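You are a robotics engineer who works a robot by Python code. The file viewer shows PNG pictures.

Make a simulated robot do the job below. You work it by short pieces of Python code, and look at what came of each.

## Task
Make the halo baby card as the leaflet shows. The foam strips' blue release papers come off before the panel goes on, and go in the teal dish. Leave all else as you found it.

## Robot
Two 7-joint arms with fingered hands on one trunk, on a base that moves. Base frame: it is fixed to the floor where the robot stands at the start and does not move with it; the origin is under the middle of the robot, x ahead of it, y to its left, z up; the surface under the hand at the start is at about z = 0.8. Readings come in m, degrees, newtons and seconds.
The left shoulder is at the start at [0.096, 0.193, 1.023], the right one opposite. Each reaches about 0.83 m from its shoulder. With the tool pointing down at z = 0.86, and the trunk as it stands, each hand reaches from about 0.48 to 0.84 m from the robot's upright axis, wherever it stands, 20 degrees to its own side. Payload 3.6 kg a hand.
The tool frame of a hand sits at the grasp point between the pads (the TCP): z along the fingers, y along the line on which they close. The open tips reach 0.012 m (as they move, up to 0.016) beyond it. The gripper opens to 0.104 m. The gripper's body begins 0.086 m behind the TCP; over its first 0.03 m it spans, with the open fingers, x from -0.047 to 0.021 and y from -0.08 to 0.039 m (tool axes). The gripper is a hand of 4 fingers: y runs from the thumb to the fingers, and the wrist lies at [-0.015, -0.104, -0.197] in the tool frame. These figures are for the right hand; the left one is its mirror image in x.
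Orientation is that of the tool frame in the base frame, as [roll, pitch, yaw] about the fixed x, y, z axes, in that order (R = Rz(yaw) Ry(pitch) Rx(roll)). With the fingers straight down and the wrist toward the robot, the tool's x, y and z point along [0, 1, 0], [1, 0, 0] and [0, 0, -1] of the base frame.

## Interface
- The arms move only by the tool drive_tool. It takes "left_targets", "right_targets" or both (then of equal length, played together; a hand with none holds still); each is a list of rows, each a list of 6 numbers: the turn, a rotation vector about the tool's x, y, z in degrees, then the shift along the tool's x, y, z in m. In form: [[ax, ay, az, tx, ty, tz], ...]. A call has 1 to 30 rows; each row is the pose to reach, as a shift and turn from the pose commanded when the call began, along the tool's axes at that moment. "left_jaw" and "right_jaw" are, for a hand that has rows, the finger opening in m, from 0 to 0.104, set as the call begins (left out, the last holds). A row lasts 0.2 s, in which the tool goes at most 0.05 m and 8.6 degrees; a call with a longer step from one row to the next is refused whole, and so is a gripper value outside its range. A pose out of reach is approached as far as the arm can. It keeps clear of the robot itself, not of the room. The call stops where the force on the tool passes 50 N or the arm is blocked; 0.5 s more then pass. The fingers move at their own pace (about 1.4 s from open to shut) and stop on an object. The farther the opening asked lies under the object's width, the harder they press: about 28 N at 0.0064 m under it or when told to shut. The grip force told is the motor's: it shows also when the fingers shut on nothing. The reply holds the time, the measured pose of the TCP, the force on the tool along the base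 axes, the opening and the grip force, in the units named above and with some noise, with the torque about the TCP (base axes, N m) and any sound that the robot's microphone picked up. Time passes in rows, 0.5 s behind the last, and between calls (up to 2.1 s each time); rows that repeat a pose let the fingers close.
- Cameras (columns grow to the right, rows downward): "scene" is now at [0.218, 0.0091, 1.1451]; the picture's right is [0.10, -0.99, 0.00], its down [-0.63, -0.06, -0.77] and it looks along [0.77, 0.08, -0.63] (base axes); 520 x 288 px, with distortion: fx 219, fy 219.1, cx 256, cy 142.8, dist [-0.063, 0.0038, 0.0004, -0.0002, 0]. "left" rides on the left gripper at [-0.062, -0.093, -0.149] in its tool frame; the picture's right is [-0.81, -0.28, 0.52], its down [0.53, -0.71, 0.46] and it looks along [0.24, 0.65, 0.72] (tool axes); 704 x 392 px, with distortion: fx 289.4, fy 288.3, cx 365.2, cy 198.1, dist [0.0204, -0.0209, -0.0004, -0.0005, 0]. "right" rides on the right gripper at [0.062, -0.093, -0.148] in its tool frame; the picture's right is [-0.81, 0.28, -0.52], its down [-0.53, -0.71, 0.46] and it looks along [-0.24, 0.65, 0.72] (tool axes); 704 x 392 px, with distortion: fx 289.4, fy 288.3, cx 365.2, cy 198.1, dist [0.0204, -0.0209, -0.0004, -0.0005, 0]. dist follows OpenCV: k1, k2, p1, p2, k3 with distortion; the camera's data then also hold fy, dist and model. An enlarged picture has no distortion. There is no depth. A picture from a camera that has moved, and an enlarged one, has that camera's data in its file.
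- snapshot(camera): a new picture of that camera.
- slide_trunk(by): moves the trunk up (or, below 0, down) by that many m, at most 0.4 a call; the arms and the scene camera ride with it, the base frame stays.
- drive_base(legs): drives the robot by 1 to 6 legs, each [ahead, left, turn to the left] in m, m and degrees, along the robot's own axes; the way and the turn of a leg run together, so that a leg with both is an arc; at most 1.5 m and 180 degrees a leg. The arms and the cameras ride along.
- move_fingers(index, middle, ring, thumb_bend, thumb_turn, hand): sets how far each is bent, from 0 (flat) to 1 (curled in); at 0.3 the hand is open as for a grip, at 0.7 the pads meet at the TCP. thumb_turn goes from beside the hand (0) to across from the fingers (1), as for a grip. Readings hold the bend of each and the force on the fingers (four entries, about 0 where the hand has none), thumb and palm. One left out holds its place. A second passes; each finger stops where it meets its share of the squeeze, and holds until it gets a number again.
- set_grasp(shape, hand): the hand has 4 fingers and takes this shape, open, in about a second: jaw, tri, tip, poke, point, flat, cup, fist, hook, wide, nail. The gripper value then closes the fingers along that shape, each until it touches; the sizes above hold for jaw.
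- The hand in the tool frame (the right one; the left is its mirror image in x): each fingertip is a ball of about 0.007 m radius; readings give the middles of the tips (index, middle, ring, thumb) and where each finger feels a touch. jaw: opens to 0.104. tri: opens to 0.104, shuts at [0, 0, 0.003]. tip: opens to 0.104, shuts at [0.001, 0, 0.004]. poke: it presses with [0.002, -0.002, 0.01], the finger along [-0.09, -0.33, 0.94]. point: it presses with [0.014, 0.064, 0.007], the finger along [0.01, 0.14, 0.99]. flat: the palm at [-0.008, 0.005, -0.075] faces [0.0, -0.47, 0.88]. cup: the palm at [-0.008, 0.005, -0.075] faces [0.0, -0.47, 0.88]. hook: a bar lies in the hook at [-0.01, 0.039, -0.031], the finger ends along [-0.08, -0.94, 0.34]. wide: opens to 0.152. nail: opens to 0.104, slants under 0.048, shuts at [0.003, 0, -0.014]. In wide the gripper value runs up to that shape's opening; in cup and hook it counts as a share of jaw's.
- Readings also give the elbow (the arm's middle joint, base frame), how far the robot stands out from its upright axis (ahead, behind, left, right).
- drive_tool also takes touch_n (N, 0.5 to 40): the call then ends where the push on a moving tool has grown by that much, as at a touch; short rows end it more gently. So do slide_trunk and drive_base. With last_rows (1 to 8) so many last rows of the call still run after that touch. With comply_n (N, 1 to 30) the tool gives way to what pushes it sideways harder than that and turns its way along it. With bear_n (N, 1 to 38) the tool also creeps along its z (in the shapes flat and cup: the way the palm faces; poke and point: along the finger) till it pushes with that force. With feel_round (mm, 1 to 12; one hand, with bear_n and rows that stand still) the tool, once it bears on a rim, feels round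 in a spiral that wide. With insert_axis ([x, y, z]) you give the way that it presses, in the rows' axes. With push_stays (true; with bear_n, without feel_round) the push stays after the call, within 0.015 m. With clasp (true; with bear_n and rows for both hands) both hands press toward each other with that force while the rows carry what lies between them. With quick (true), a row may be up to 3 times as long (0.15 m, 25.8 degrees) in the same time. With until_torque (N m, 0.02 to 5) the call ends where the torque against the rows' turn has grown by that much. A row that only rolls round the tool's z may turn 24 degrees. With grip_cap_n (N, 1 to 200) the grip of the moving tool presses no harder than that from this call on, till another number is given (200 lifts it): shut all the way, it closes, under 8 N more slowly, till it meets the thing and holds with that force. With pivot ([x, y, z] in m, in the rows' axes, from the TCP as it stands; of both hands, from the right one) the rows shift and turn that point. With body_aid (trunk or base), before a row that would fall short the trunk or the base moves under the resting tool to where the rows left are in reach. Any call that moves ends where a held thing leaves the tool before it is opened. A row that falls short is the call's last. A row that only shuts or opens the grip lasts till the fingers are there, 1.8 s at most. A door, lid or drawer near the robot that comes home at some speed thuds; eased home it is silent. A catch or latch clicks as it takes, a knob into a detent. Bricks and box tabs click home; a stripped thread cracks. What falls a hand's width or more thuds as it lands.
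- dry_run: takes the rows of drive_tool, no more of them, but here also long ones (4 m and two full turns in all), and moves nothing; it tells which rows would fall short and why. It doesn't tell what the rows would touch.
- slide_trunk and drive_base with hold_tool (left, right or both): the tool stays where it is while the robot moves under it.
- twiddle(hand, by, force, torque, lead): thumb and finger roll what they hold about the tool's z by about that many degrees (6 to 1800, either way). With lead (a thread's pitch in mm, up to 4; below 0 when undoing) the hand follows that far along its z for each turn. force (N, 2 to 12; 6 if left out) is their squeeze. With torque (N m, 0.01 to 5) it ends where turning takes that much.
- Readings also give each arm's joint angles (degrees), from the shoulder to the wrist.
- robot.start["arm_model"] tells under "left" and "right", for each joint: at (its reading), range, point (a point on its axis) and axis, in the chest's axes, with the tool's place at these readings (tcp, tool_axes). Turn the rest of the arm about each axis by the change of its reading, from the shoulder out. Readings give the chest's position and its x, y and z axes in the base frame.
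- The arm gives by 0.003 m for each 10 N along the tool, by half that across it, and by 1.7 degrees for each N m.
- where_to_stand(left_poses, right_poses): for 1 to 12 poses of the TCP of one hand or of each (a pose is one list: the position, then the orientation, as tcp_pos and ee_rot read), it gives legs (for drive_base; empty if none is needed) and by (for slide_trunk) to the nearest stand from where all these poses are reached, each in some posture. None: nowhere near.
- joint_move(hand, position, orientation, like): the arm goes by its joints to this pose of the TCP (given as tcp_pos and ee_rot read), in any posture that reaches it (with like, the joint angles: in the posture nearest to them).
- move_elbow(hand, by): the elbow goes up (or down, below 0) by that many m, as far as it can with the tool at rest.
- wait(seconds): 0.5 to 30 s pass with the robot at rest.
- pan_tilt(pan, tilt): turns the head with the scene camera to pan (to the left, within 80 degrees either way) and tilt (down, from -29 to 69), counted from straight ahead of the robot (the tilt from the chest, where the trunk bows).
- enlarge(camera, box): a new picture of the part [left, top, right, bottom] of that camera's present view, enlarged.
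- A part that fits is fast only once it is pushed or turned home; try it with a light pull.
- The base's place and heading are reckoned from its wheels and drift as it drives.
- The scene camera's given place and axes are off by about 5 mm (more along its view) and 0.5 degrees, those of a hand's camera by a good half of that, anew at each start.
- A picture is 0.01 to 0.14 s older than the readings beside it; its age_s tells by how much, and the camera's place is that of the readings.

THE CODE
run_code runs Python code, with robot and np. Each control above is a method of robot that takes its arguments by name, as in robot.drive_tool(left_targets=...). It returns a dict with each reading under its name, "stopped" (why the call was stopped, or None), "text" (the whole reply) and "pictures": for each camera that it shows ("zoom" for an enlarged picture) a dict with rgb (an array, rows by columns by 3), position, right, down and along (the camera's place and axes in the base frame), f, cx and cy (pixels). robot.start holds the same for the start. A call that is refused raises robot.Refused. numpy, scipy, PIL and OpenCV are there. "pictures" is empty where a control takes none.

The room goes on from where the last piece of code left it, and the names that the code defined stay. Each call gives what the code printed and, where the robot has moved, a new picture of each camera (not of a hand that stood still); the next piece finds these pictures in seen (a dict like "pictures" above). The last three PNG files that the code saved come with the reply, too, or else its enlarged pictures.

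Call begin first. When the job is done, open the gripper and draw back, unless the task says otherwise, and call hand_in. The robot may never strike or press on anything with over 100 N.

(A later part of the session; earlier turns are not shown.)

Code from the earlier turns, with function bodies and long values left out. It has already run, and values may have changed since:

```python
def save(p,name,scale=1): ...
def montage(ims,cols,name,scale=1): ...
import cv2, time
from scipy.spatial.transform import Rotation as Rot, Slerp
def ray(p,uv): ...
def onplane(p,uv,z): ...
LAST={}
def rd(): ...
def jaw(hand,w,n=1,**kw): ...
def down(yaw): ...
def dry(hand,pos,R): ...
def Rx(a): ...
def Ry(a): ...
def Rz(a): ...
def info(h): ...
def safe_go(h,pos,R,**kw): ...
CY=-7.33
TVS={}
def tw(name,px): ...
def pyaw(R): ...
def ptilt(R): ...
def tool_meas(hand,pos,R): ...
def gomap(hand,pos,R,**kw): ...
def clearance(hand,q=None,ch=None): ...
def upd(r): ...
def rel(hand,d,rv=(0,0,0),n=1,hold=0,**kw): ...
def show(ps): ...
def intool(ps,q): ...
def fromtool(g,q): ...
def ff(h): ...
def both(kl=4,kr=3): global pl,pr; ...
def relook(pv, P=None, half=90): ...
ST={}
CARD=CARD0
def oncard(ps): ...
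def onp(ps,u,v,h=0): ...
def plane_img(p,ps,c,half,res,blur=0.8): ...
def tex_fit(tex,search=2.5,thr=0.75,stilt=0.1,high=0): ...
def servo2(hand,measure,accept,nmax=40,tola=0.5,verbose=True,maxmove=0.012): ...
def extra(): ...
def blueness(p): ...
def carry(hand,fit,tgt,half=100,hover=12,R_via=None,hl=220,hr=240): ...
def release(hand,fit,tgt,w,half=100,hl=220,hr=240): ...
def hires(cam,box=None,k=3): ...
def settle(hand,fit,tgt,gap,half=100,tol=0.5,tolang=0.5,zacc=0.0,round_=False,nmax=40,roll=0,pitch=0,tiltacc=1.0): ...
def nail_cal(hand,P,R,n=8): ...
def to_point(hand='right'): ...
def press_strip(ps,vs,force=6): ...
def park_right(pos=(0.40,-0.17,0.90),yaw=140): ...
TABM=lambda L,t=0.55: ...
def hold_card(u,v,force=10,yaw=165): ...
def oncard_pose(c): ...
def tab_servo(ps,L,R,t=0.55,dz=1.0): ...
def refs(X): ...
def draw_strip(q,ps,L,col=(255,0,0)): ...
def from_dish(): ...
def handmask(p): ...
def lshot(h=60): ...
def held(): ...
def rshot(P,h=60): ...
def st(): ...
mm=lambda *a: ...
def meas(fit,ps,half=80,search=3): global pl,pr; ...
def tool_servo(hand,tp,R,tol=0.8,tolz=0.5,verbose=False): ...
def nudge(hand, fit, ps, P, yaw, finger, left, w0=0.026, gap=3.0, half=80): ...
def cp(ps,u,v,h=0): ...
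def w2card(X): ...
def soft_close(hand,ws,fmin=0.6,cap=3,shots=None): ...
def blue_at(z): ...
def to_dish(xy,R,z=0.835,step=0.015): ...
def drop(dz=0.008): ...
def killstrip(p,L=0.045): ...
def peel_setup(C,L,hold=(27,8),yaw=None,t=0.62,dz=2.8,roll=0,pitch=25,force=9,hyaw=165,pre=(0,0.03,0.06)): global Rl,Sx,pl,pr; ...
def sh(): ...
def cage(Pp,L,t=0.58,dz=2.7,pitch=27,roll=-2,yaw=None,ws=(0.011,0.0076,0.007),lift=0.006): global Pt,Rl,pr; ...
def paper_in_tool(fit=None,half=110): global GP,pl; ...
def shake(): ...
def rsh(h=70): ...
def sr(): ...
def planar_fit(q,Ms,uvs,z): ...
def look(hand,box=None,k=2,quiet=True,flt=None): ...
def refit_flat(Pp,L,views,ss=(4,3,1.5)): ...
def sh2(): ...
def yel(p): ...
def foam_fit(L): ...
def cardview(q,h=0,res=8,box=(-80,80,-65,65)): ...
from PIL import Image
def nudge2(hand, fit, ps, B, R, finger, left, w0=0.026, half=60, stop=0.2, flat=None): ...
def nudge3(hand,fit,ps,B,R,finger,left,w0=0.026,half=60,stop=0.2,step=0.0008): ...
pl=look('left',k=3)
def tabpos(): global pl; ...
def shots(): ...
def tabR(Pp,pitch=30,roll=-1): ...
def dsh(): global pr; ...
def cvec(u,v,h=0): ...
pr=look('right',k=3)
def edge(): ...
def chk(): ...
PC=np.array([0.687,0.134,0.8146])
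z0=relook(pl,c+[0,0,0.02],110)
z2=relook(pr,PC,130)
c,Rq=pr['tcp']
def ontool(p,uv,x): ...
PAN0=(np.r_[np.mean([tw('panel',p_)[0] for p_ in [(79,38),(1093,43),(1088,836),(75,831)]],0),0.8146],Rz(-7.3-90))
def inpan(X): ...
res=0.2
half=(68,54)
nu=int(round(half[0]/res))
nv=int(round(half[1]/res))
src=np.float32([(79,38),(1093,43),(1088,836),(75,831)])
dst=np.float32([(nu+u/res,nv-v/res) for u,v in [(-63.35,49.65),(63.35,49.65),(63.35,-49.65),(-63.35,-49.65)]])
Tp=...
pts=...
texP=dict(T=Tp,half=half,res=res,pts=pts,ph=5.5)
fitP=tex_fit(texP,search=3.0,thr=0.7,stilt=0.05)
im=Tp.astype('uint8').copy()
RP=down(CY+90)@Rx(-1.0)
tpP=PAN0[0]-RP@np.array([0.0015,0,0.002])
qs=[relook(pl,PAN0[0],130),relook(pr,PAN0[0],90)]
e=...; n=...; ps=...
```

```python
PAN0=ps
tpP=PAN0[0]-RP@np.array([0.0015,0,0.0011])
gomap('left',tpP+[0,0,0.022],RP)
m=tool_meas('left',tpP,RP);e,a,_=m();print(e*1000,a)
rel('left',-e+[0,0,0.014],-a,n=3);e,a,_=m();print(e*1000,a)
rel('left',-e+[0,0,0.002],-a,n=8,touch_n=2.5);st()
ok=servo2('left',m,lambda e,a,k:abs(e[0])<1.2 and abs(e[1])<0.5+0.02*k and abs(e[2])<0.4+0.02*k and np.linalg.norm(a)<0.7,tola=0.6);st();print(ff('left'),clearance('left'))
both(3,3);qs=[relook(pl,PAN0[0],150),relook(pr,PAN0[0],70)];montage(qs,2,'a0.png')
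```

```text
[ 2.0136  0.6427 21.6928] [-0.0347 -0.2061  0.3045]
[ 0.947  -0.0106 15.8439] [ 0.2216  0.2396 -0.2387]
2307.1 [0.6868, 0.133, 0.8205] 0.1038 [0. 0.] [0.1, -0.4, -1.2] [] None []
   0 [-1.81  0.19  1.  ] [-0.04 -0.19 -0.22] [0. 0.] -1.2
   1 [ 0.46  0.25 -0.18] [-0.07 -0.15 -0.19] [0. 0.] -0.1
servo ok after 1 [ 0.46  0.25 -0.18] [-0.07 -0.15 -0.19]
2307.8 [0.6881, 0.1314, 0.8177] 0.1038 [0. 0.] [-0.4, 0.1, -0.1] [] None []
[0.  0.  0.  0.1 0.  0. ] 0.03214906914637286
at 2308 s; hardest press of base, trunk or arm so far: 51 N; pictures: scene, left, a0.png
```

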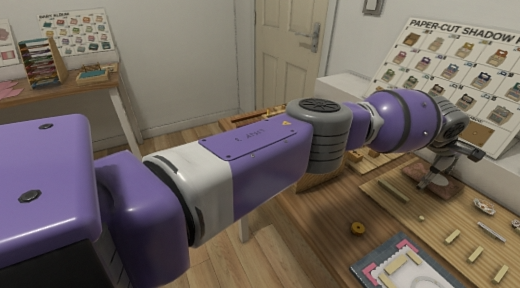

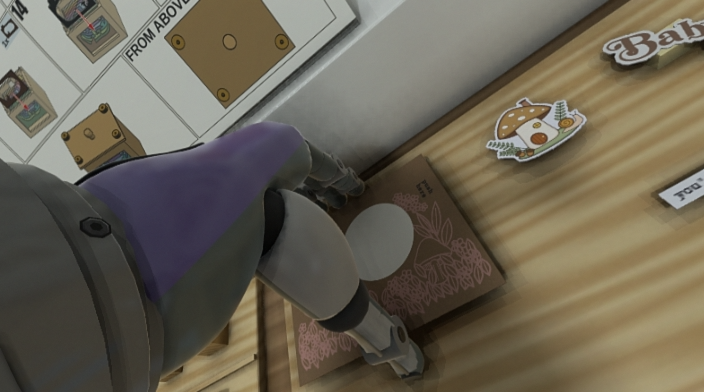

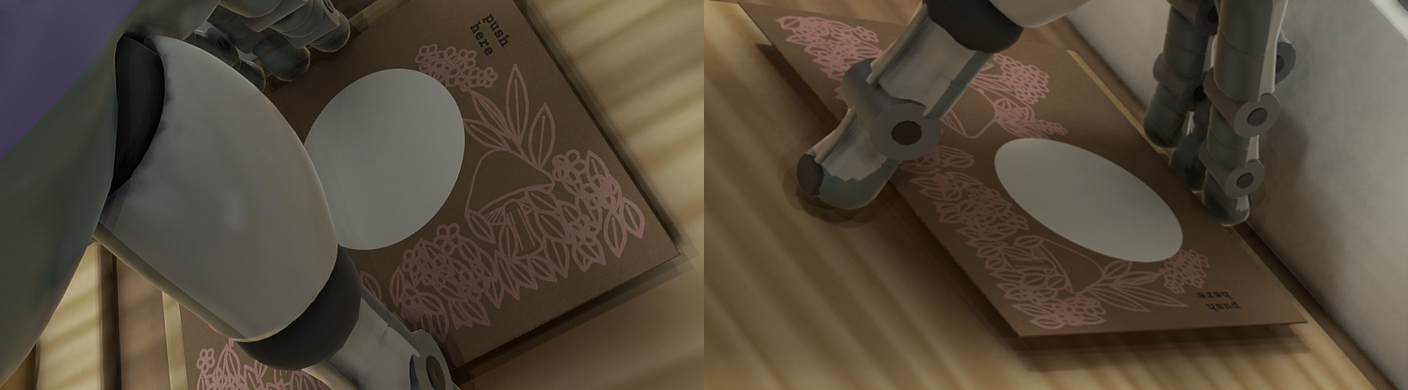

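```python
def stl(): print(LAST['clock'],LAST['left_tcp_pos'],LAST['left_grip_width'],LAST['left_grip_force'],ff('left'),[l[11:] for l in LAST['text'].split('\n') if l.startswith('left_touch')],LAST['stopped'],extra())
def pmeas(ps,half=(150,80)):
    global pl
    pl=look('left',k=3);vs=[relook(pl,ps[0],half[0]),relook(pr,ps[0],half[1])];p2,n,e=fitP(vs,ps);G=intool(p2,pl)
    print('   panel',inpan(p2[0]),round(pyaw(p2[1]),2),ptilt(p2[1]).round(2),n,round(e,2),'in tool',(G[0]*1000).round(2),Rot.from_matrix(G[1]).as_euler('xyz',degrees=True).round(1));ST['vs']=vs;ST['G']=G;return p2
jaw('left',0.088,8,grip_cap_n=3.5);stl();ps=pmeas(PAN0)
if ff('left')[4]>1:
    rel('left',[0,0,0.003],n=6,hold=1);stl();ps=pmeas(ps)
    upd(robot.wait(seconds=3));stl();ps=pmeas(ps)
montage(ST['vs'],2,'a0.png')
```

```text
2310.0 [0.6874, 0.1306, 0.8182] 0.0935 3.9 [2.6 1.1 0.8 0.  4.4 0. ] [' [[-0.0067, 0.0489, 0.0034], [0.0112, 0.049, 0.0037], [0.0276, 0.0489, 0.0033], [0.0, -0.0497, 0.001]]'] None []
   panel [-0.3  0.  -0.5] -6.85 [0.01 0.  ] 38 0.25 in tool [ 1.95 -0.51  2.31] [178.8  -0.1 179.1]
2311.7 [0.6859, 0.1321, 0.8234] 0.0923 3.7 [2.6 0.9 0.4 0.1 3.8 0. ] [' [[-0.0062, 0.0491, 0.0034], [0.011, 0.0481, 0.0055], [0.0271, 0.0493, 0.0064], [-0.0012, -0.0502, 0.0015]]'] None []
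   panel [ 0.4 -0.9  2. ] -6.92 [2.41 0.42] 22 0.52 in tool [ 1.76 -0.    2.34] [179.1   2.2 179.6]
2314.7 [0.6859, 0.1319, 0.8232] 0.0915 3.6 [2.4 1.  0.2 0.  3.6 0. ] [' [[-0.0066, 0.0487, 0.0043], [0.0105, 0.0489, 0.0049], -, [0.0, -0.0501, 0.0007]]'] None []
   panel [ 1.1 -1.5  3.1] -7.56 [3.46 0.87] 23 0.53 in tool [ 1.57 -0.18  0.37] [ 179.5    3.2 -179.6]
at 2315 s; hardest press of base, trunk or arm so far: 51 N; pictures: scene, left, a0.png
```

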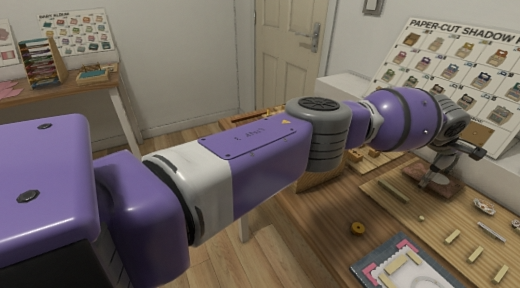

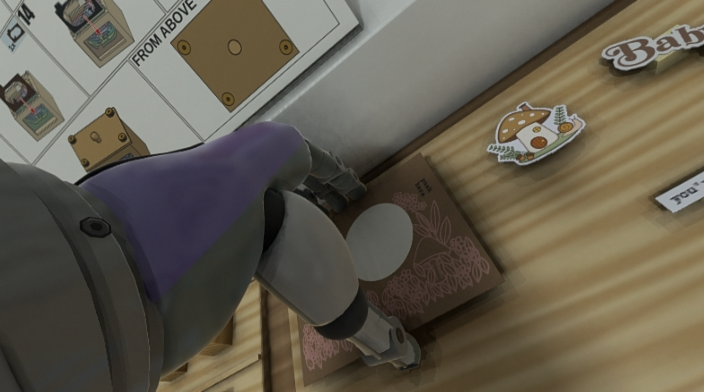

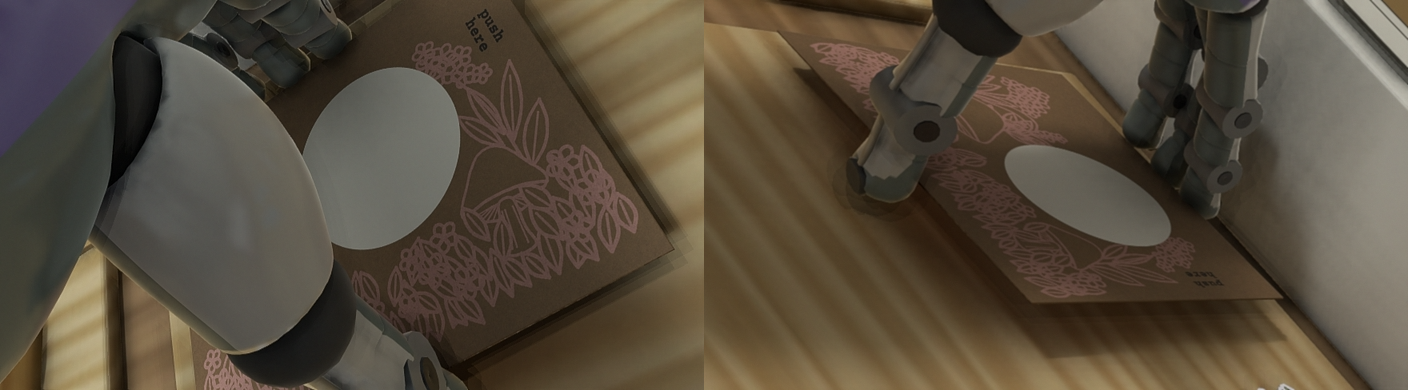

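```python
best=None
for t in (4,7,10):
    p0=(ps[0],Rz(-7.3-90)@Ry(-t))
    p2,n,e=tex_fit(texP,search=4.0,thr=0.7,stilt=0.2)(ST['vs'],p0);print(t,ptilt(p0[1]),inpan(p2[0]),ptilt(p2[1]).round(2),n,round(e,2),(intool(p2,pl)[0]*1000).round(2))
print(LAST['left_fingertips'])
```

```text
4 [4. 0.] [ 1.7 -1.9  4.1] [ 3.55 -0.72] 33 0.46 [ 0.96 -0.59 -0.65]
7 [7. 0.] [ 1.6 -2.   2.8] [ 5.06 -0.69] 22 0.51 [ 1.11 -0.71  0.68]
10 [10.  0.] [ 0.8 -1.9  1.8] [ 3.7  -1.26] 17 0.16 [ 1.9  -0.61  1.66]
[[-0.0055, 0.0547, 0.0025], [0.0108, 0.0546, 0.0043], [0.027, 0.0532, 0.0006], [-0.0003, -0.056, 0.0023]]
at 2315 s; hardest press of base, trunk or arm so far: 51 N; pictures: none, as the robot has not moved
```

```python
fitP=tex_fit(texP,search=3.0,thr=0.7,stilt=0.2)
def pmeas(ps,half=(150,80),ref=None):
    both(3,3);vs=[relook(pl,ps[0],half[0]),relook(pr,ps[0],half[1])];p2,n,e=fitP(vs,ps);p2,n,e=fitP(vs,p2,1.5);G=intool(p2,pl)
    print('   panel',inpan(p2[0]) if ref is None else oncard(p2)[0].round(2),round(pyaw(p2[1])-pyaw(CARD[1]),2),ptilt(p2[1]).round(2),n,round(e,2),'in tool',(G[0]*1000).round(2),Rot.from_matrix(G[1]).as_euler('xyz',degrees=True).round(1));ST['vs']=vs;ST['G']=G;return p2
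ps=pmeas(ps);upd(robot.wait(seconds=3));stl();ps=pmeas(ps);montage(ST['vs'],2,'a0.png')
```

```text
panel [ 1.7 -2.   4.1] -0.29 [ 3.58 -0.74] 36 0.45 in tool [ 0.99 -0.68 -0.68] [ 177.9    3.3 -179.6]
2317.7 [0.6859, 0.1319, 0.8232] 0.0932 3.0 [2.5 1.1 0.1 0.  3.7 0. ] [' [[-0.0061, 0.049, 0.0036], [0.0108, 0.0485, 0.0044], -, [-0.001, -0.0499, 0.0018]]'] None []
   panel [ 0.8 -1.1  2.3] 0.02 [2.68 0.26] 39 0.52 in tool [ 1.3  -0.32  2.14] [179.    2.5 179.9]
at 2318 s; hardest press of base, trunk or arm so far: 51 N; pictures: scene, a0.png
```

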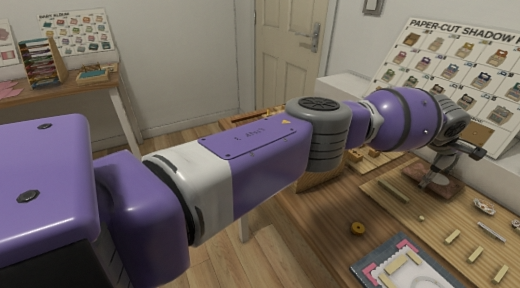

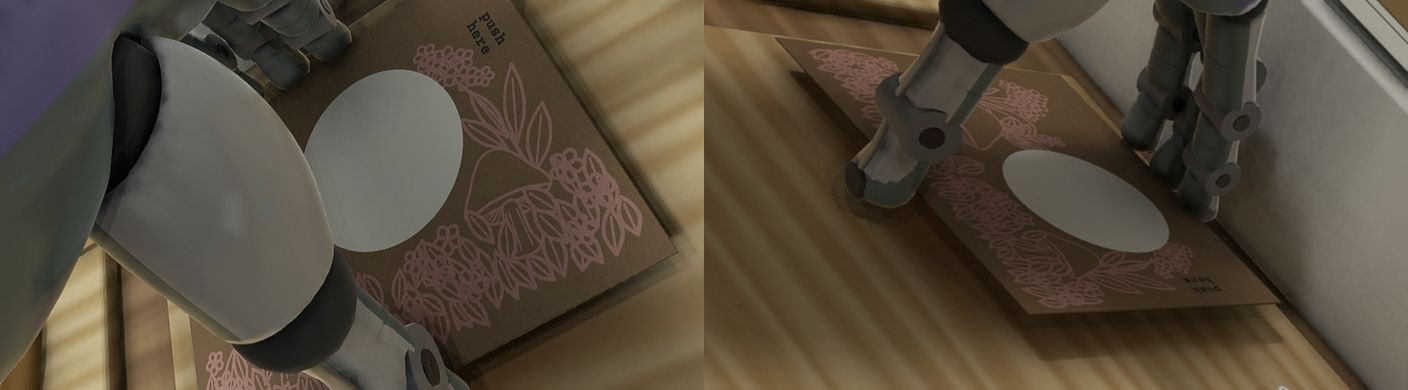

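```python
for k in range(4):
    upd(robot.wait(seconds=0.5))
    for v_ in (relook(pl,ps[0],150),relook(pr,ps[0],80)):
        p2,n,e=fitP([v_],ps);p2,n,e=fitP([v_],p2,1.5);print(v_['cam'],inpan(p2[0]),ptilt(p2[1]).round(2),round(pyaw(p2[1]),2),n,round(e,2),end=' | ')
    print(ff('left'))
Image.fromarray(np.vstack([plane_img(ST['vs'][i],ps,(0,0),(70,55),0.2) for i in (0,1)])).save('a0.png')
```

```text
left [ 0.5 -1.2  1.5] [2.72 0.14] -6.98 15 0.06 | right [ 0.4 -0.5  2. ] [2.67 0.02] -7.1 24 0.05 | [2.4 1.1 0.2 0.1 3.7 0.1]
left [ 0.1 -1.3  1.9] [ 3.07 -0.15] -7.29 16 0.05 | right [ 0.2 -0.5  2.4] [ 3.04 -0.23] -7.41 24 0.05 | [2.5 1.1 0.2 0.1 3.7 0.1]
left [ 0.2 -1.3  1.9] [ 3.05 -0.14] -7.3 16 0.06 | right [ 0.1 -0.5  2.3] [ 3.02 -0.23] -7.42 24 0.06 | [2.3 1.1 0.2 0.1 3.7 0.1]
left [ 0.4 -0.  -0.8] [-0.12 -1.07] -6.8 15 0.05 | right [0.5 1.1 0.1] [-0.13 -1.2 ] -6.94 23 0.06 | [1.6 0.9 0.1 0.  2.3 0. ]
at 2320 s; hardest press of base, trunk or arm so far: 51 N; pictures: scene, a0.png
```

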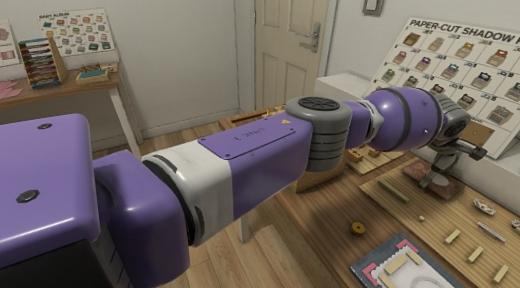

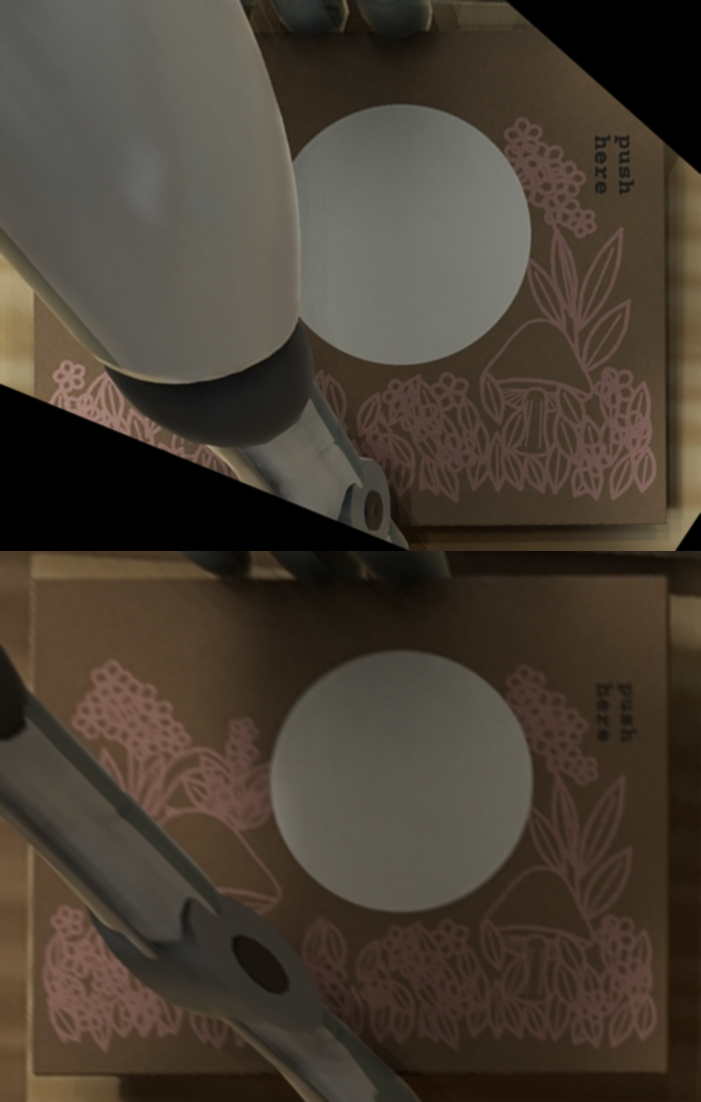

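```python
jaw('left',0.104,4);upd(robot.set_grasp(shape='tri',hand='left'));rd();jaw('left',0.104,2)
def p1(ps,ref=None):
    v_=relook(pl,ps[0],150);p2,n,e=fitP([v_],ps);p2,n,e=fitP([v_],p2,1.5);G=intool(p2,pl)
    print('   panel',inpan(p2[0]) if ref is None else oncard(p2)[0].round(2),round(pyaw(p2[1])-pyaw(CARD[1]),2),ptilt(p2[1]).round(2),n,round(e,2),'in tool',(G[0]*1000).round(2),Rot.from_matrix(G[1]).as_euler('xyz',degrees=True).round(1));ST['G']=G;ST['v']=v_;return p2
pl=look('left',k=3);ps=p1(PAN0);PA=ps
RP=down(pyaw(PA[1])+90)@Rx(-0.8);tpP=PA[0]-RP@np.array([0.0015,0,0.0003])
m=tool_meas('left',tpP,RP);e,a,_=m();rel('left',-e+[0,0,0.0015],-a,n=5,touch_n=2.5)
ok=servo2('left',m,lambda e,a,k:abs(e[0])<1.2 and abs(e[1])<0.6+0.02*k and abs(e[2])<0.35+0.02*k and np.linalg.norm(a)<0.7,tola=0.6);stl()
jaw('left',0.088,8,grip_cap_n=1.0);stl()
for cap in (1.3,1.6,2.0):
    if ff('left')[4]>0.7 and ff('left')[:2].sum()>0.7: break
    upd(robot.drive_tool(left_targets=[[0]*6]*5,grip_cap_n=cap));print(cap,end=' ');stl()
pl=look('left',k=3);ps=p1(ps);print(LAST['left_fingertips'])
```

```text
piece not found
piece not found
   panel [0. 0. 0.] 0.03 [ 0.02 -0.07] 0 99 in tool [ 2.19 -0.15  4.79] [178.7  -0.  179.7]
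   0 [0.05 0.03 1.34] [ 0.2  -0.03  0.26] [0. 0.] -0.2
   1 [-0.64 -1.01  0.07] [0.19 0.07 0.31] [0.  0.2] 0.1
   2 [ 0.87 -0.41  0.  ] [0.13 0.04 0.24] [0.  0.1] 0.7
servo ok after 2 [ 0.87 -0.41  0.  ] [0.13 0.04 0.24]
2327.1 [0.6864, 0.1311, 0.8178] 0.0993 0.1 [0.  0.1 0.  0.1 0.1 0. ] [] None []
2328.8 [0.6864, 0.1312, 0.8178] 0.0888 0.0 [0.1 0.2 0.  0.  0.1 0. ] [] None []
1.3 2329.9 [0.6864, 0.1313, 0.8178] 0.0888 0.2 [0.1 0.1 0.  0.  0.1 0. ] [] None []
1.6 2331.0 [0.6864, 0.1313, 0.8178] 0.0888 0.1 [0.  0.  0.1 0.  0.  0. ] [] None []
2.0 2332.1 [0.6864, 0.1313, 0.8178] 0.0888 0.0 [0.1 0.1 0.  0.  0.  0. ] [] None []
piece not found
piece not found
   panel [0. 0. 0.] 0.03 [ 0.02 -0.07] 0 99 in tool [2.26 0.28 0.33] [ 179.2    0.2 -179.8]
[[-0.009, 0.0502, 0.004], [0.0092, 0.0509, 0.004], [0.0246, -0.0073, -0.0549], [-0.0001, -0.0525, 0.0032]]
at 2332 s; hardest press of base, trunk or arm so far: 51 N; pictures: scene, left, 10682_zoom.png, 10683_zoom.png, 10684_zoom.png
```

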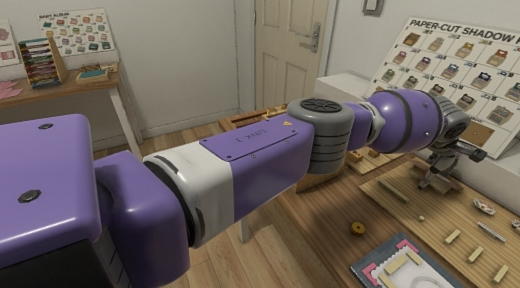

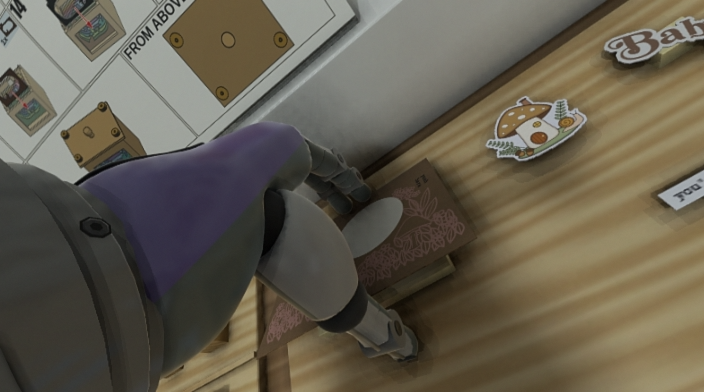

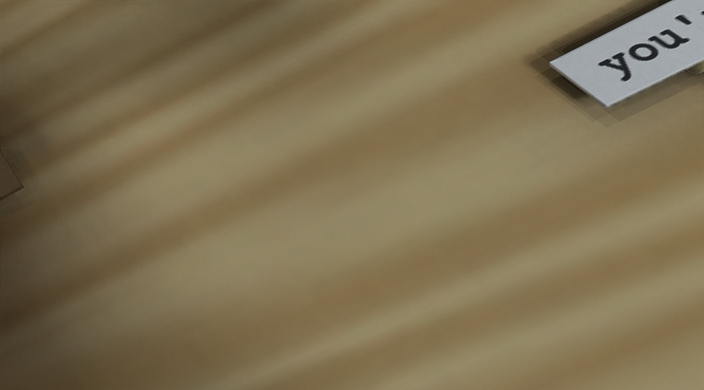

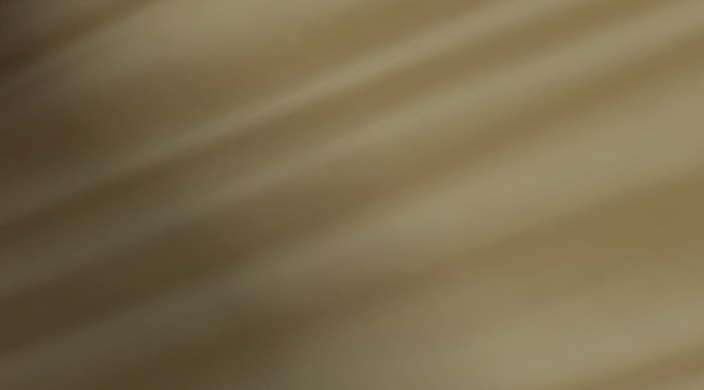

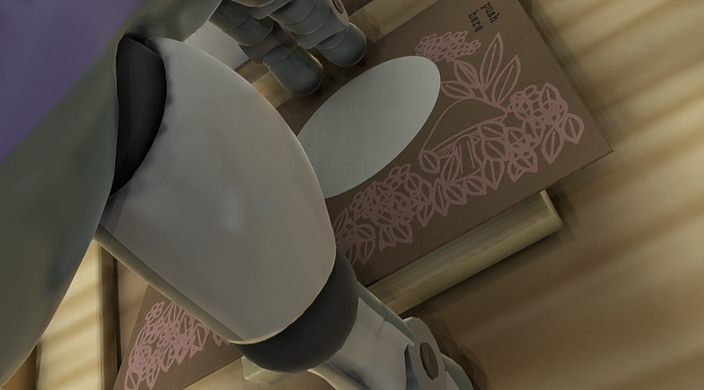

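```python
both(3,3);qs=[relook(pl,PAN0[0],170),relook(pr,PAN0[0]+[0,0,0.01],70)];save(qs[1],'a1.png');montage(qs,2,'a0.png')
for t in (-15,-25,-35):
    for dv in (0,8):
        p0=(PAN0[0]+PAN0[1]@np.array([0,dv,5])/1000,PAN0[1]@Rx(t))
        p2,n,e=tex_fit(texP,search=6.0,thr=0.7,stilt=0.2)([qs[0]],p0)
        if n: p2,n,e=fitP([qs[0]],p2);print(t,dv,inpan(p2[0]),ptilt(p2[1]).round(2),round(pyaw(p2[1]),2),n,round(e,2))
```

```text
piece not found
-15 8 [ 1.1  7.  10.4] [  0.04 -24.76] -7.35 18 0.08
piece not found
-25 8 [ 1.1  7.  10.4] [  0.07 -24.77] -7.38 18 0.04
piece not found
piece not found
at 2332 s; hardest press of base, trunk or arm so far: 51 N; pictures: a1.png, a0.png
```

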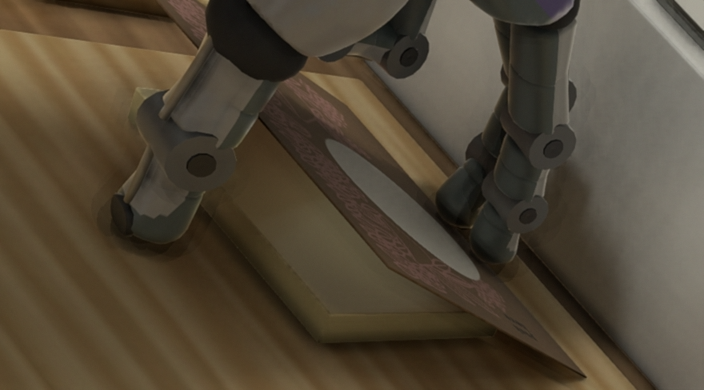

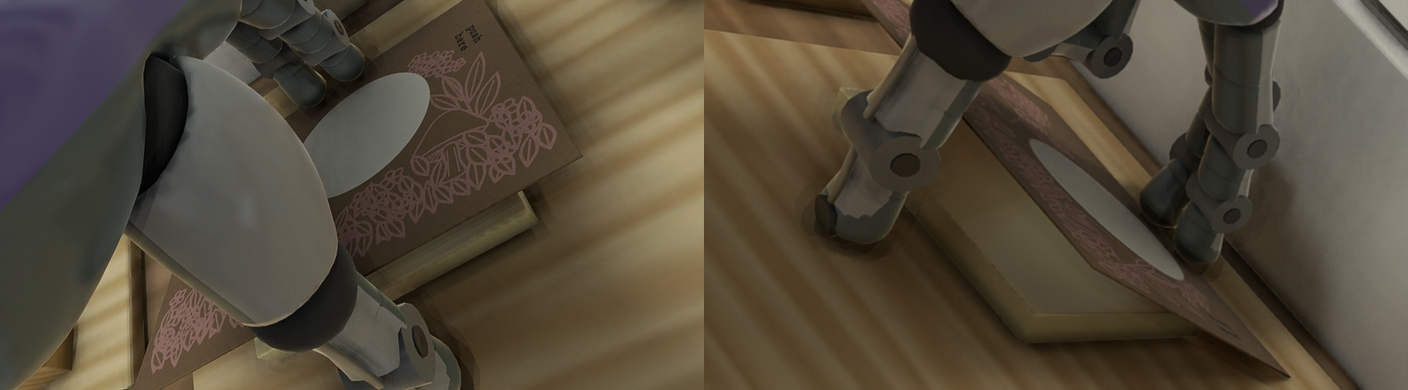

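```python
rel('left',[0,0,0.010],n=16);stl();ims=[relook(look('right',k=3),PAN0[0]+[0,0,0.01],70)]
rel('left',[0,0,0.010],n=12);stl();ims.append(relook(look('right',k=3),PAN0[0]+[0,0,0.01],70));montage(ims,2,'a0.png')
pl=look('left',k=3)
p0=(PAN0[0]+PAN0[1]@np.array([0,5,0])/1000,PAN0[1])
p2,n,e=tex_fit(texP,search=6.0,thr=0.7,stilt=0.2)([relook(pl,p0[0],160)],p0);ps=p1(p2)
```

```text
2335.9 [0.6856, 0.1317, 0.8274] 0.0888 0.0 [0.1 0.  0.  0.  0.  0. ] [] None []
2338.5 [0.6865, 0.1317, 0.8389] 0.0888 0.0 [0.  0.  0.1 0.1 0.1 0. ] [] None []
   panel [ 1.3  5.5 -0.2] 0.48 [-0.03 -0.06] 16 0.04 in tool [ 0.62  4.93 21.02] [179.1   0.2 179.8]
at 2339 s; hardest press of base, trunk or arm so far: 51 N; pictures: scene, left, a0.png
```

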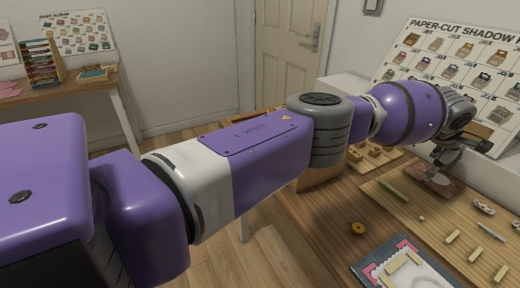

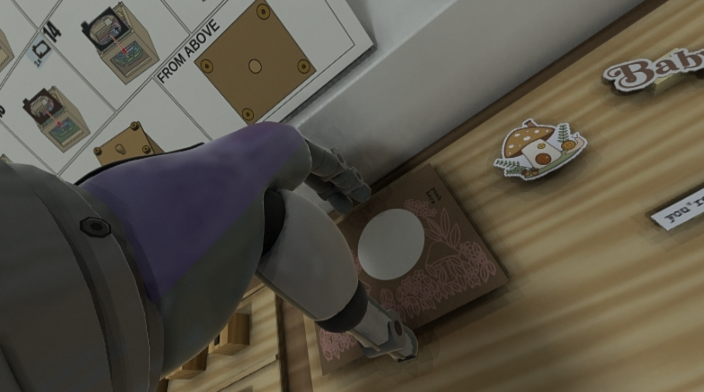

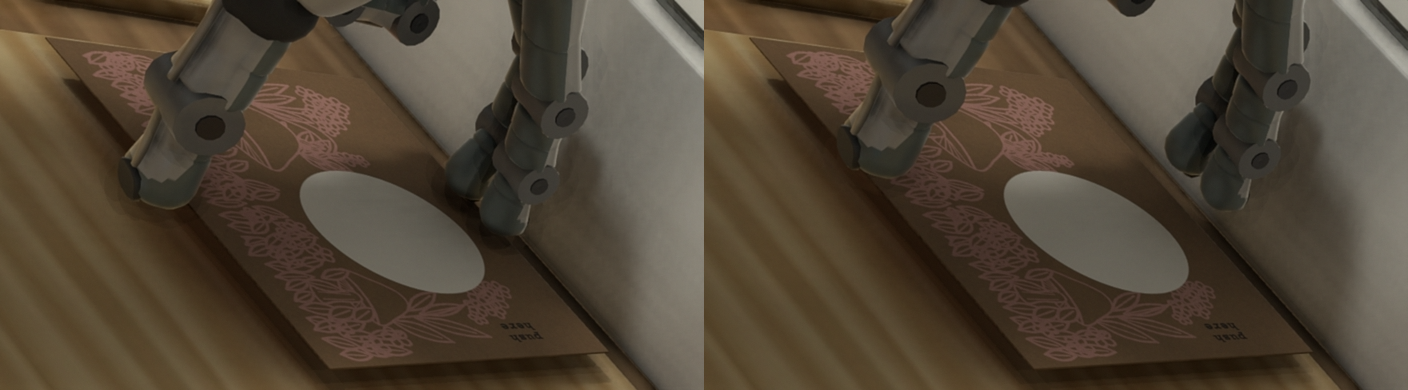

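```python
PA=ps
jaw('left',0.104,6,grip_cap_n=3);stl();T=np.array([rd()['left_fingertips'] if False else LAST['left_fingertips']]);print(T*1000)
upd(robot.wait(seconds=0.5));print(np.array(LAST['left_fingertips'])*1000)
```

```text
2344.7 [0.6865, 0.1316, 0.8389] 0.0979 0.0 [0.  0.  0.  0.  0.1 0. ] [] None []
[[[ -9.2  57.5   2.8]
  [  9.3  58.7   4.5]
  [ 24.6  -7.3 -54.9]
  [  0.2 -60.3   1.1]]]
[[ -9.2  57.5   2.8]
 [  9.3  58.7   4.5]
 [ 24.6  -7.3 -54.9]
 [  0.2 -60.3   1.1]]
at 2346 s; hardest press of base, trunk or arm so far: 51 N; pictures: scene, left
```

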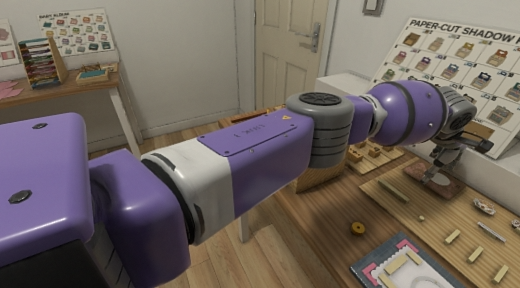

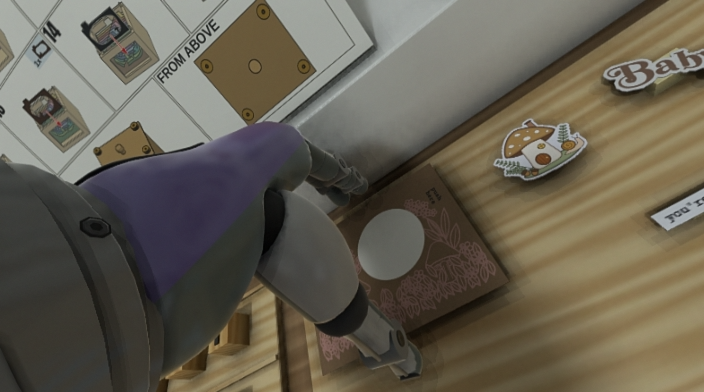

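```python
RP=down(pyaw(PA[1])+90)@Rx(-0.8);tpP=PA[0]-RP@np.array([0.0,-0.0009,0.0004])
m=tool_meas('left',tpP,RP);e,a,_=m();rel('left',-e+[0,0,0.016],-a,n=3)
ok=servo2('left',tool_meas('left',tpP+[0,0,0.015],RP),lambda e,a,k:np.linalg.norm(e[:2])<0.8+0.03*k and abs(e[2])<2,tola=0.6,verbose=False)
e,a,_=m();rel('left',-e+[0,0,0.0015],-a,n=10,touch_n=2.5)
ok=servo2('left',m,lambda e,a,k:abs(e[0])<0.8+0.02*k and abs(e[1])<0.6+0.02*k and abs(e[2])<0.35+0.02*k and np.linalg.norm(a)<0.7,tola=0.6);stl()
pl=look('left',k=3);ps=p1(PA)
assert np.abs(ptilt(ps[1])).max()<1 and np.linalg.norm(ps[0]-PA[0])<0.003
jaw('left',0.088,8,grip_cap_n=1.0);stl()
for cap in (1.3,1.6,2.0):
    if ff('left')[4]>0.6 and ff('left')[:2].sum()>0.6: break
    upd(robot.drive_tool(left_targets=[[0]*6]*5,grip_cap_n=cap));print(cap,end=' ');stl()
pl=look('left',k=3);ps=p1(ps);print(LAST['left_fingertips']);save(ST['v'],'a0.png')
```

```text
servo ok after 1 [-0.71  0.03  0.26] [ 0.16 -0.05 -0.18]
   0 [-0.21  0.49  1.79] [-0.23  0.31  0.28] [0.1 0.1] -0.3
   1 [-0.13 -0.11 -0.26] [-0.12 -0.37 -0.15] [0.1 0.1] 0.5
servo ok after 1 [-0.13 -0.11 -0.26] [-0.12 -0.37 -0.15]
2376.8 [0.6927, 0.131, 0.8167] 0.0979 0.1 [0.1 0.1 0.  0.1 0.1 0. ] [] None []
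   panel [ 1.3  5.3 -0.2] 0.59 [-0.04 -0.12] 16 0.05 in tool [-0.12 -1.04  0.27] [178.7  -0.1 179.7]
2391.0 [0.6926, 0.1309, 0.8171] 0.0961 0.6 [1.5 0.7 0.1 0.  2.2 0.1] [' [[-0.0091, 0.049, 0.0026], [0.0091, 0.0497, 0.0029], -, [-0.0005, -0.0487, 0.0003]]'] None []
   panel [ 1.5  6.8 -0.2] 0.17 [-0.09 -0.08] 16 0.05 in tool [-0.31  0.51  0.61] [ 178.7   -0.2 -179.8]
[[-0.0089, 0.0569, 0.0041], [0.0091, 0.0576, 0.0043], [0.0249, -0.0069, -0.0566], [0.001, -0.0563, 0.0032]]
at 2391 s; hardest press of base, trunk or arm so far: 51 N; pictures: scene, left, a0.png
```

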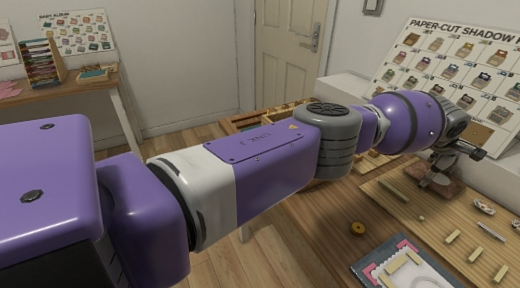

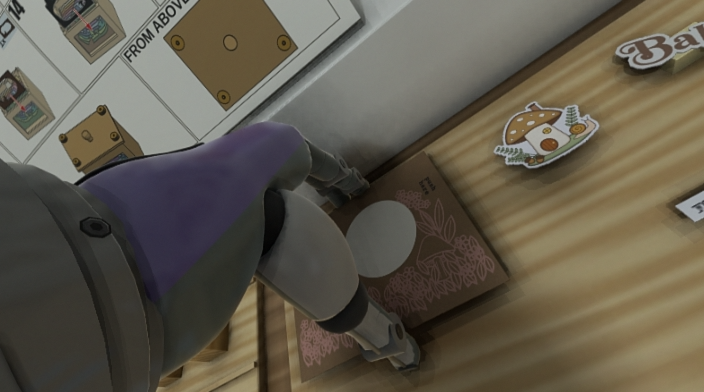

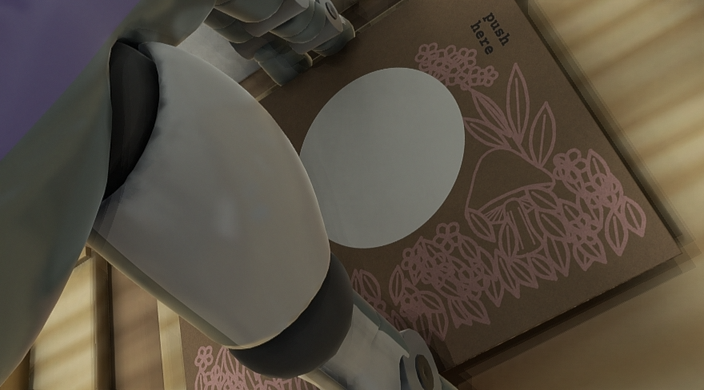

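```python
pl0=pl;G0=ST['G']
def inhand(G):
    pred=fromtool(G,pl0);v_=relook(pl0,pred[0],150);p2,n,e=fitP([v_],pred);p2,n,e=fitP([v_],p2,1.2);G=intool(p2,pl0)
    print('   in tool',(G[0]*1000).round(2),Rot.from_matrix(G[1]).as_euler('xyz',degrees=True).round(1),n,round(e,2));ST['v']=v_;return G
rel('left',[0,0,0.004],n=5);stl();G=inhand(G0)
for k in range(4):
    upd(robot.wait(seconds=1.0));stl();G=inhand(G)
```

```text
2392.3 [0.6933, 0.1315, 0.8226] 0.0961 1.6 [1.3 0.7 0.  0.  2.  0.1] [' [[-0.009, 0.05, 0.0041], [0.0087, 0.0501, 0.0025], -, [0.0019, -0.0492, 0.001]]'] None []
   in tool [-0.01  0.56  1.3 ] [ 178.7   -5.2 -179.5] 16 0.05
2393.3 [0.6932, 0.1315, 0.8224] 0.0968 1.3 [1.3 0.6 0.1 0.  1.9 0. ] [' [[-0.0096, 0.0498, 0.0034], [0.0091, 0.0497, 0.0029], -, [-0.0004, -0.0483, 0.0021]]'] None []
   in tool [-0.29  0.44  1.83] [ 179.    -4.1 -179.8] 15 0.05
2394.3 [0.6932, 0.1314, 0.8225] 0.0968 0.4 [1.3 0.6 0.1 0.1 2.  0. ] [' [[-0.01, 0.0503, 0.0034], [0.0085, 0.0501, 0.0025], -, [-0.0005, -0.0487, 0.0023]]'] None []
   in tool [-0.26  0.43  1.84] [ 179.    -4.1 -179.8] 15 0.05
2395.3 [0.6933, 0.1315, 0.8225] 0.0949 0.3 [1.2 0.8 0.1 0.1 1.9 0. ] [' [[-0.0083, 0.0498, 0.0043], [0.0087, 0.0496, 0.0026], -, [0.0, -0.0494, -0.0003]]'] None []
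   in tool [-0.14  0.51  1.27] [ 178.5   -4.9 -179.6] 16 0.04
2396.3 [0.6933, 0.1315, 0.8224] 0.095 1.3 [1.1 0.6 0.  0.  1.8 0.1] [' [[-0.0095, 0.0494, 0.0044], [0.0086, 0.05, 0.0026], -, [-0.0002, -0.0492, 0.0007]]'] None []
   in tool [-0.05  0.38  0.91] [ 178.    -5.1 -179.4] 16 0.04
at 2396 s; hardest press of base, trunk or arm so far: 51 N; pictures: scene, left, 10816_zoom.png, 10818_zoom.png, 10820_zoom.png
```

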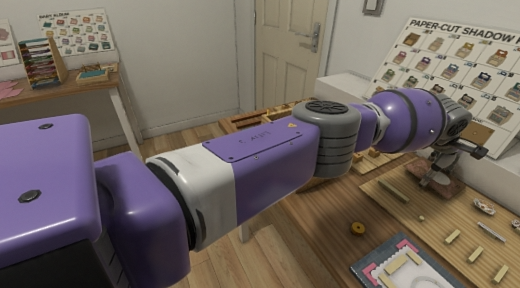

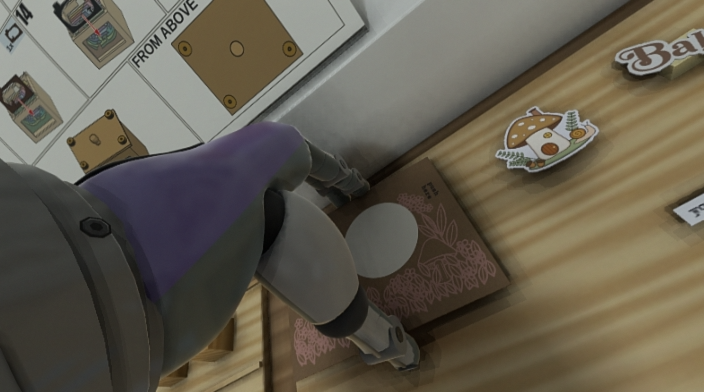

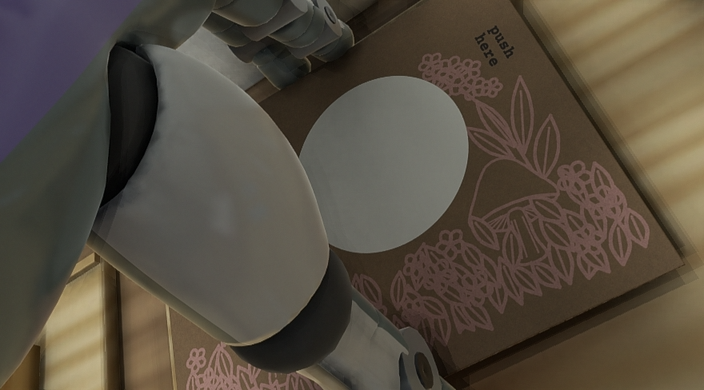

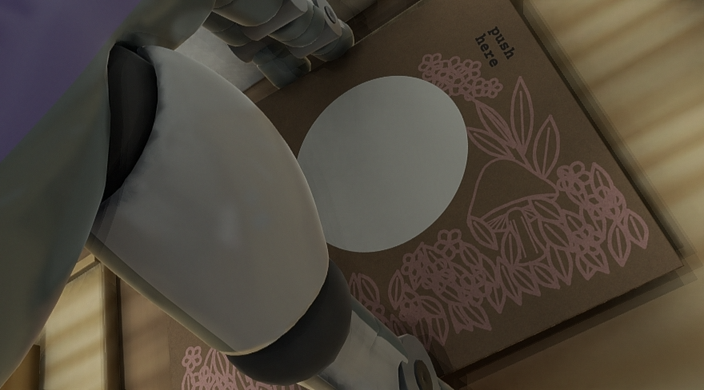

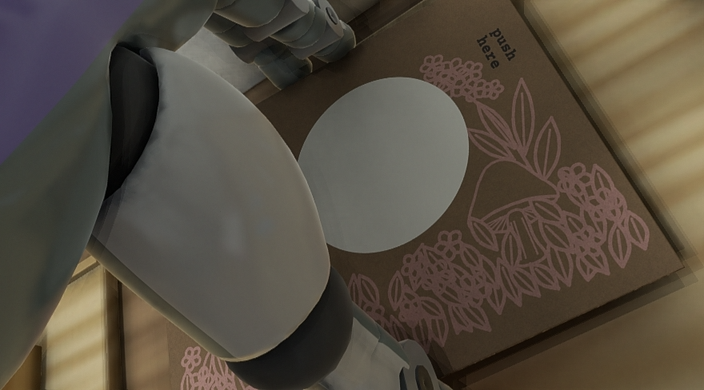

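```python
rel('left',[0,0,0.006],n=4);stl();G=inhand(G)
for k in range(3):
    upd(robot.wait(seconds=1.0));stl();G=inhand(G)
both(3,3);save(relook(pr,PAN0[0]+[0,0,0.01],70),'a0.png')
```

```text
2397.6 [0.6929, 0.1297, 0.8288] 0.095 1.2 [0.9 0.9 0.  0.  1.8 0. ] [' [[-0.0076, 0.0485, 0.0067], [0.0086, 0.0514, 0.0044], -, [0.001, -0.0491, -0.0002]]'] None []
   in tool [-0.2   0.66  1.68] [ 177.2  -11.9 -179.5] 16 0.04
2398.6 [0.6929, 0.1301, 0.8288] 0.095 0.9 [0.8 0.9 0.  0.  1.7 0.1] [' [[-0.0083, 0.0499, 0.0074], [0.0085, 0.0512, 0.003], -, [-0.0004, -0.0494, 0.0005]]'] None []
   in tool [-0.23  0.68  1.71] [ 177.1  -11.7 -179.5] 16 0.04
2399.6 [0.6929, 0.1301, 0.8288] 0.095 0.3 [0.8 0.9 0.  0.  1.7 0.1] [' [[-0.0078, 0.0502, 0.0066], [0.0092, 0.051, 0.0037], -, [0.0005, -0.0484, -0.0002]]'] None []
   in tool [-0.19  0.66  1.72] [ 177.1  -11.7 -179.5] 16 0.04
2400.6 [0.6929, 0.1301, 0.8288] 0.095 1.0 [0.8 0.9 0.  0.1 1.8 0. ] [' [[-0.0084, 0.0505, 0.0065], [0.0088, 0.0507, 0.0043], -, [0.0007, -0.0494, 0.0002]]'] None []
   in tool [-0.2   0.68  1.71] [ 177.2  -11.7 -179.5] 16 0.04
at 2401 s; hardest press of base, trunk or arm so far: 51 N; pictures: scene, left, a0.png
```

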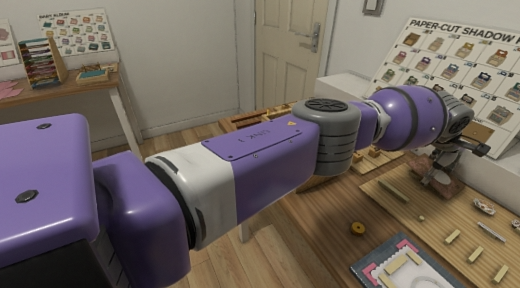

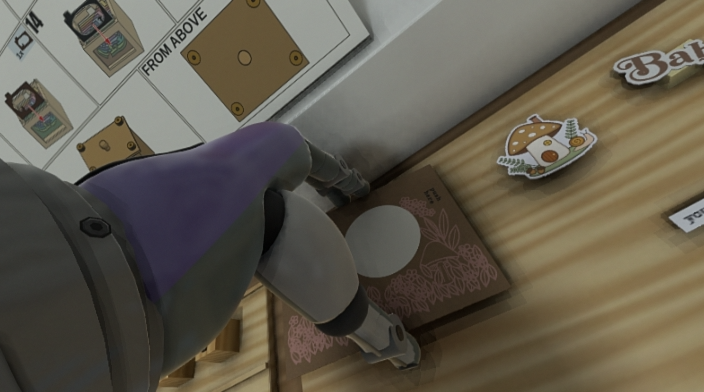

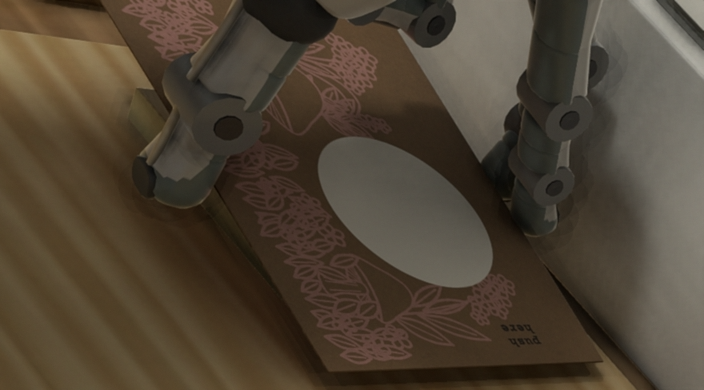

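```python
for uv in [(328,313),(137,90),(450,310)]: print(inpan(onplane(qs[1],np.array(uv,float),0.8141)))
print(inpan(onplane(qs[0],np.array((522,189.)),0.8141)))
ps=p1(fromtool(G,pl))
for u in (30,38,45,50,63): print(u,[inpan(onp(ps,u,v,-0.5)) for v in (-35,25)])
```

```text
[ 44.7 -30.3  -0.5]
[-43.1 -30.6  -0.5]
[44.3  9.8 -0.4]
[ 46.5 -23.9  -0.5]
   panel [1.8 7.  9.3] 0.32 [-11.66  -1.57] 16 0.04 in tool [-0.18  0.68  1.7 ] [ 177.2  -11.7 -179.5]
30 [array([ 31.2, -28. ,   3.7]), array([30.9, 32. ,  2.1])]
38 [array([ 39.1, -28. ,   2.1]), array([38.8, 32. ,  0.5])]
45 [array([ 45.9, -28. ,   0.7]), array([45.6, 32. , -0.9])]
50 [array([ 50.8, -28. ,  -0.4]), array([50.5, 32. , -1.9])]
63 [array([ 63.5, -28. ,  -3. ]), array([63.2, 32. , -4.6])]
at 2401 s; hardest press of base, trunk or arm so far: 51 N; pictures: 10850_zoom.png
```

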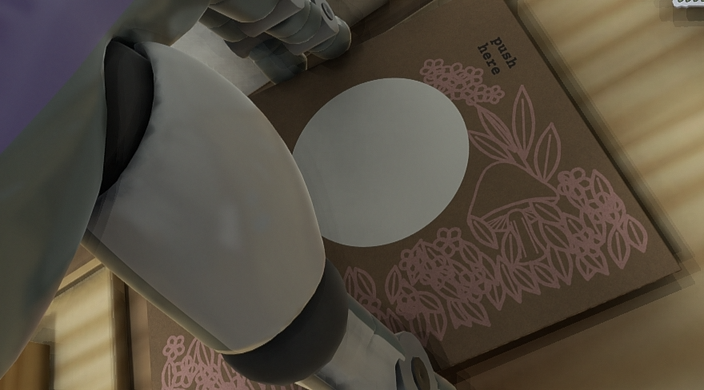

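```python
upd(robot.wait(seconds=4));stl();print(np.array(LAST['left_fingertips'])*1000,LAST['left_bend'],LAST['left_mean force'],LAST['left_torque'])
G=inhand(G)
both(3,3);c,Rq=pl['tcp'];save(relook(pr,c+Rq@np.array([0,0.052,-0.003]),28),'a0.png');save(relook(pr,c+Rq@np.array([0,-0.052,-0.005]),28),'a1.png')
```

```text
2404.6 [0.6929, 0.1301, 0.8288] 0.095 1.3 [0.8 0.8 0.  0.  1.7 0. ] [' [[-0.0083, 0.0501, 0.007], [0.0085, 0.0515, 0.0031], -, [0.0003, -0.0493, -0.0007]]'] None []
[[ -8.6  56.4   4.2]
 [  9.1  57.6   4.3]
 [ 24.9  -6.9 -56.6]
 [ -1.  -55.1   2.8]] [0.32, 0.32, 0.96, 0.35, 0.98] [0.09, -0.05, 0.07] [0.0, 0.01, -0.01]
   in tool [-0.19  0.66  1.73] [ 177.1  -11.7 -179.5] 16 0.04
at 2405 s; hardest press of base, trunk or arm so far: 51 N; pictures: scene, a0.png, a1.png
```

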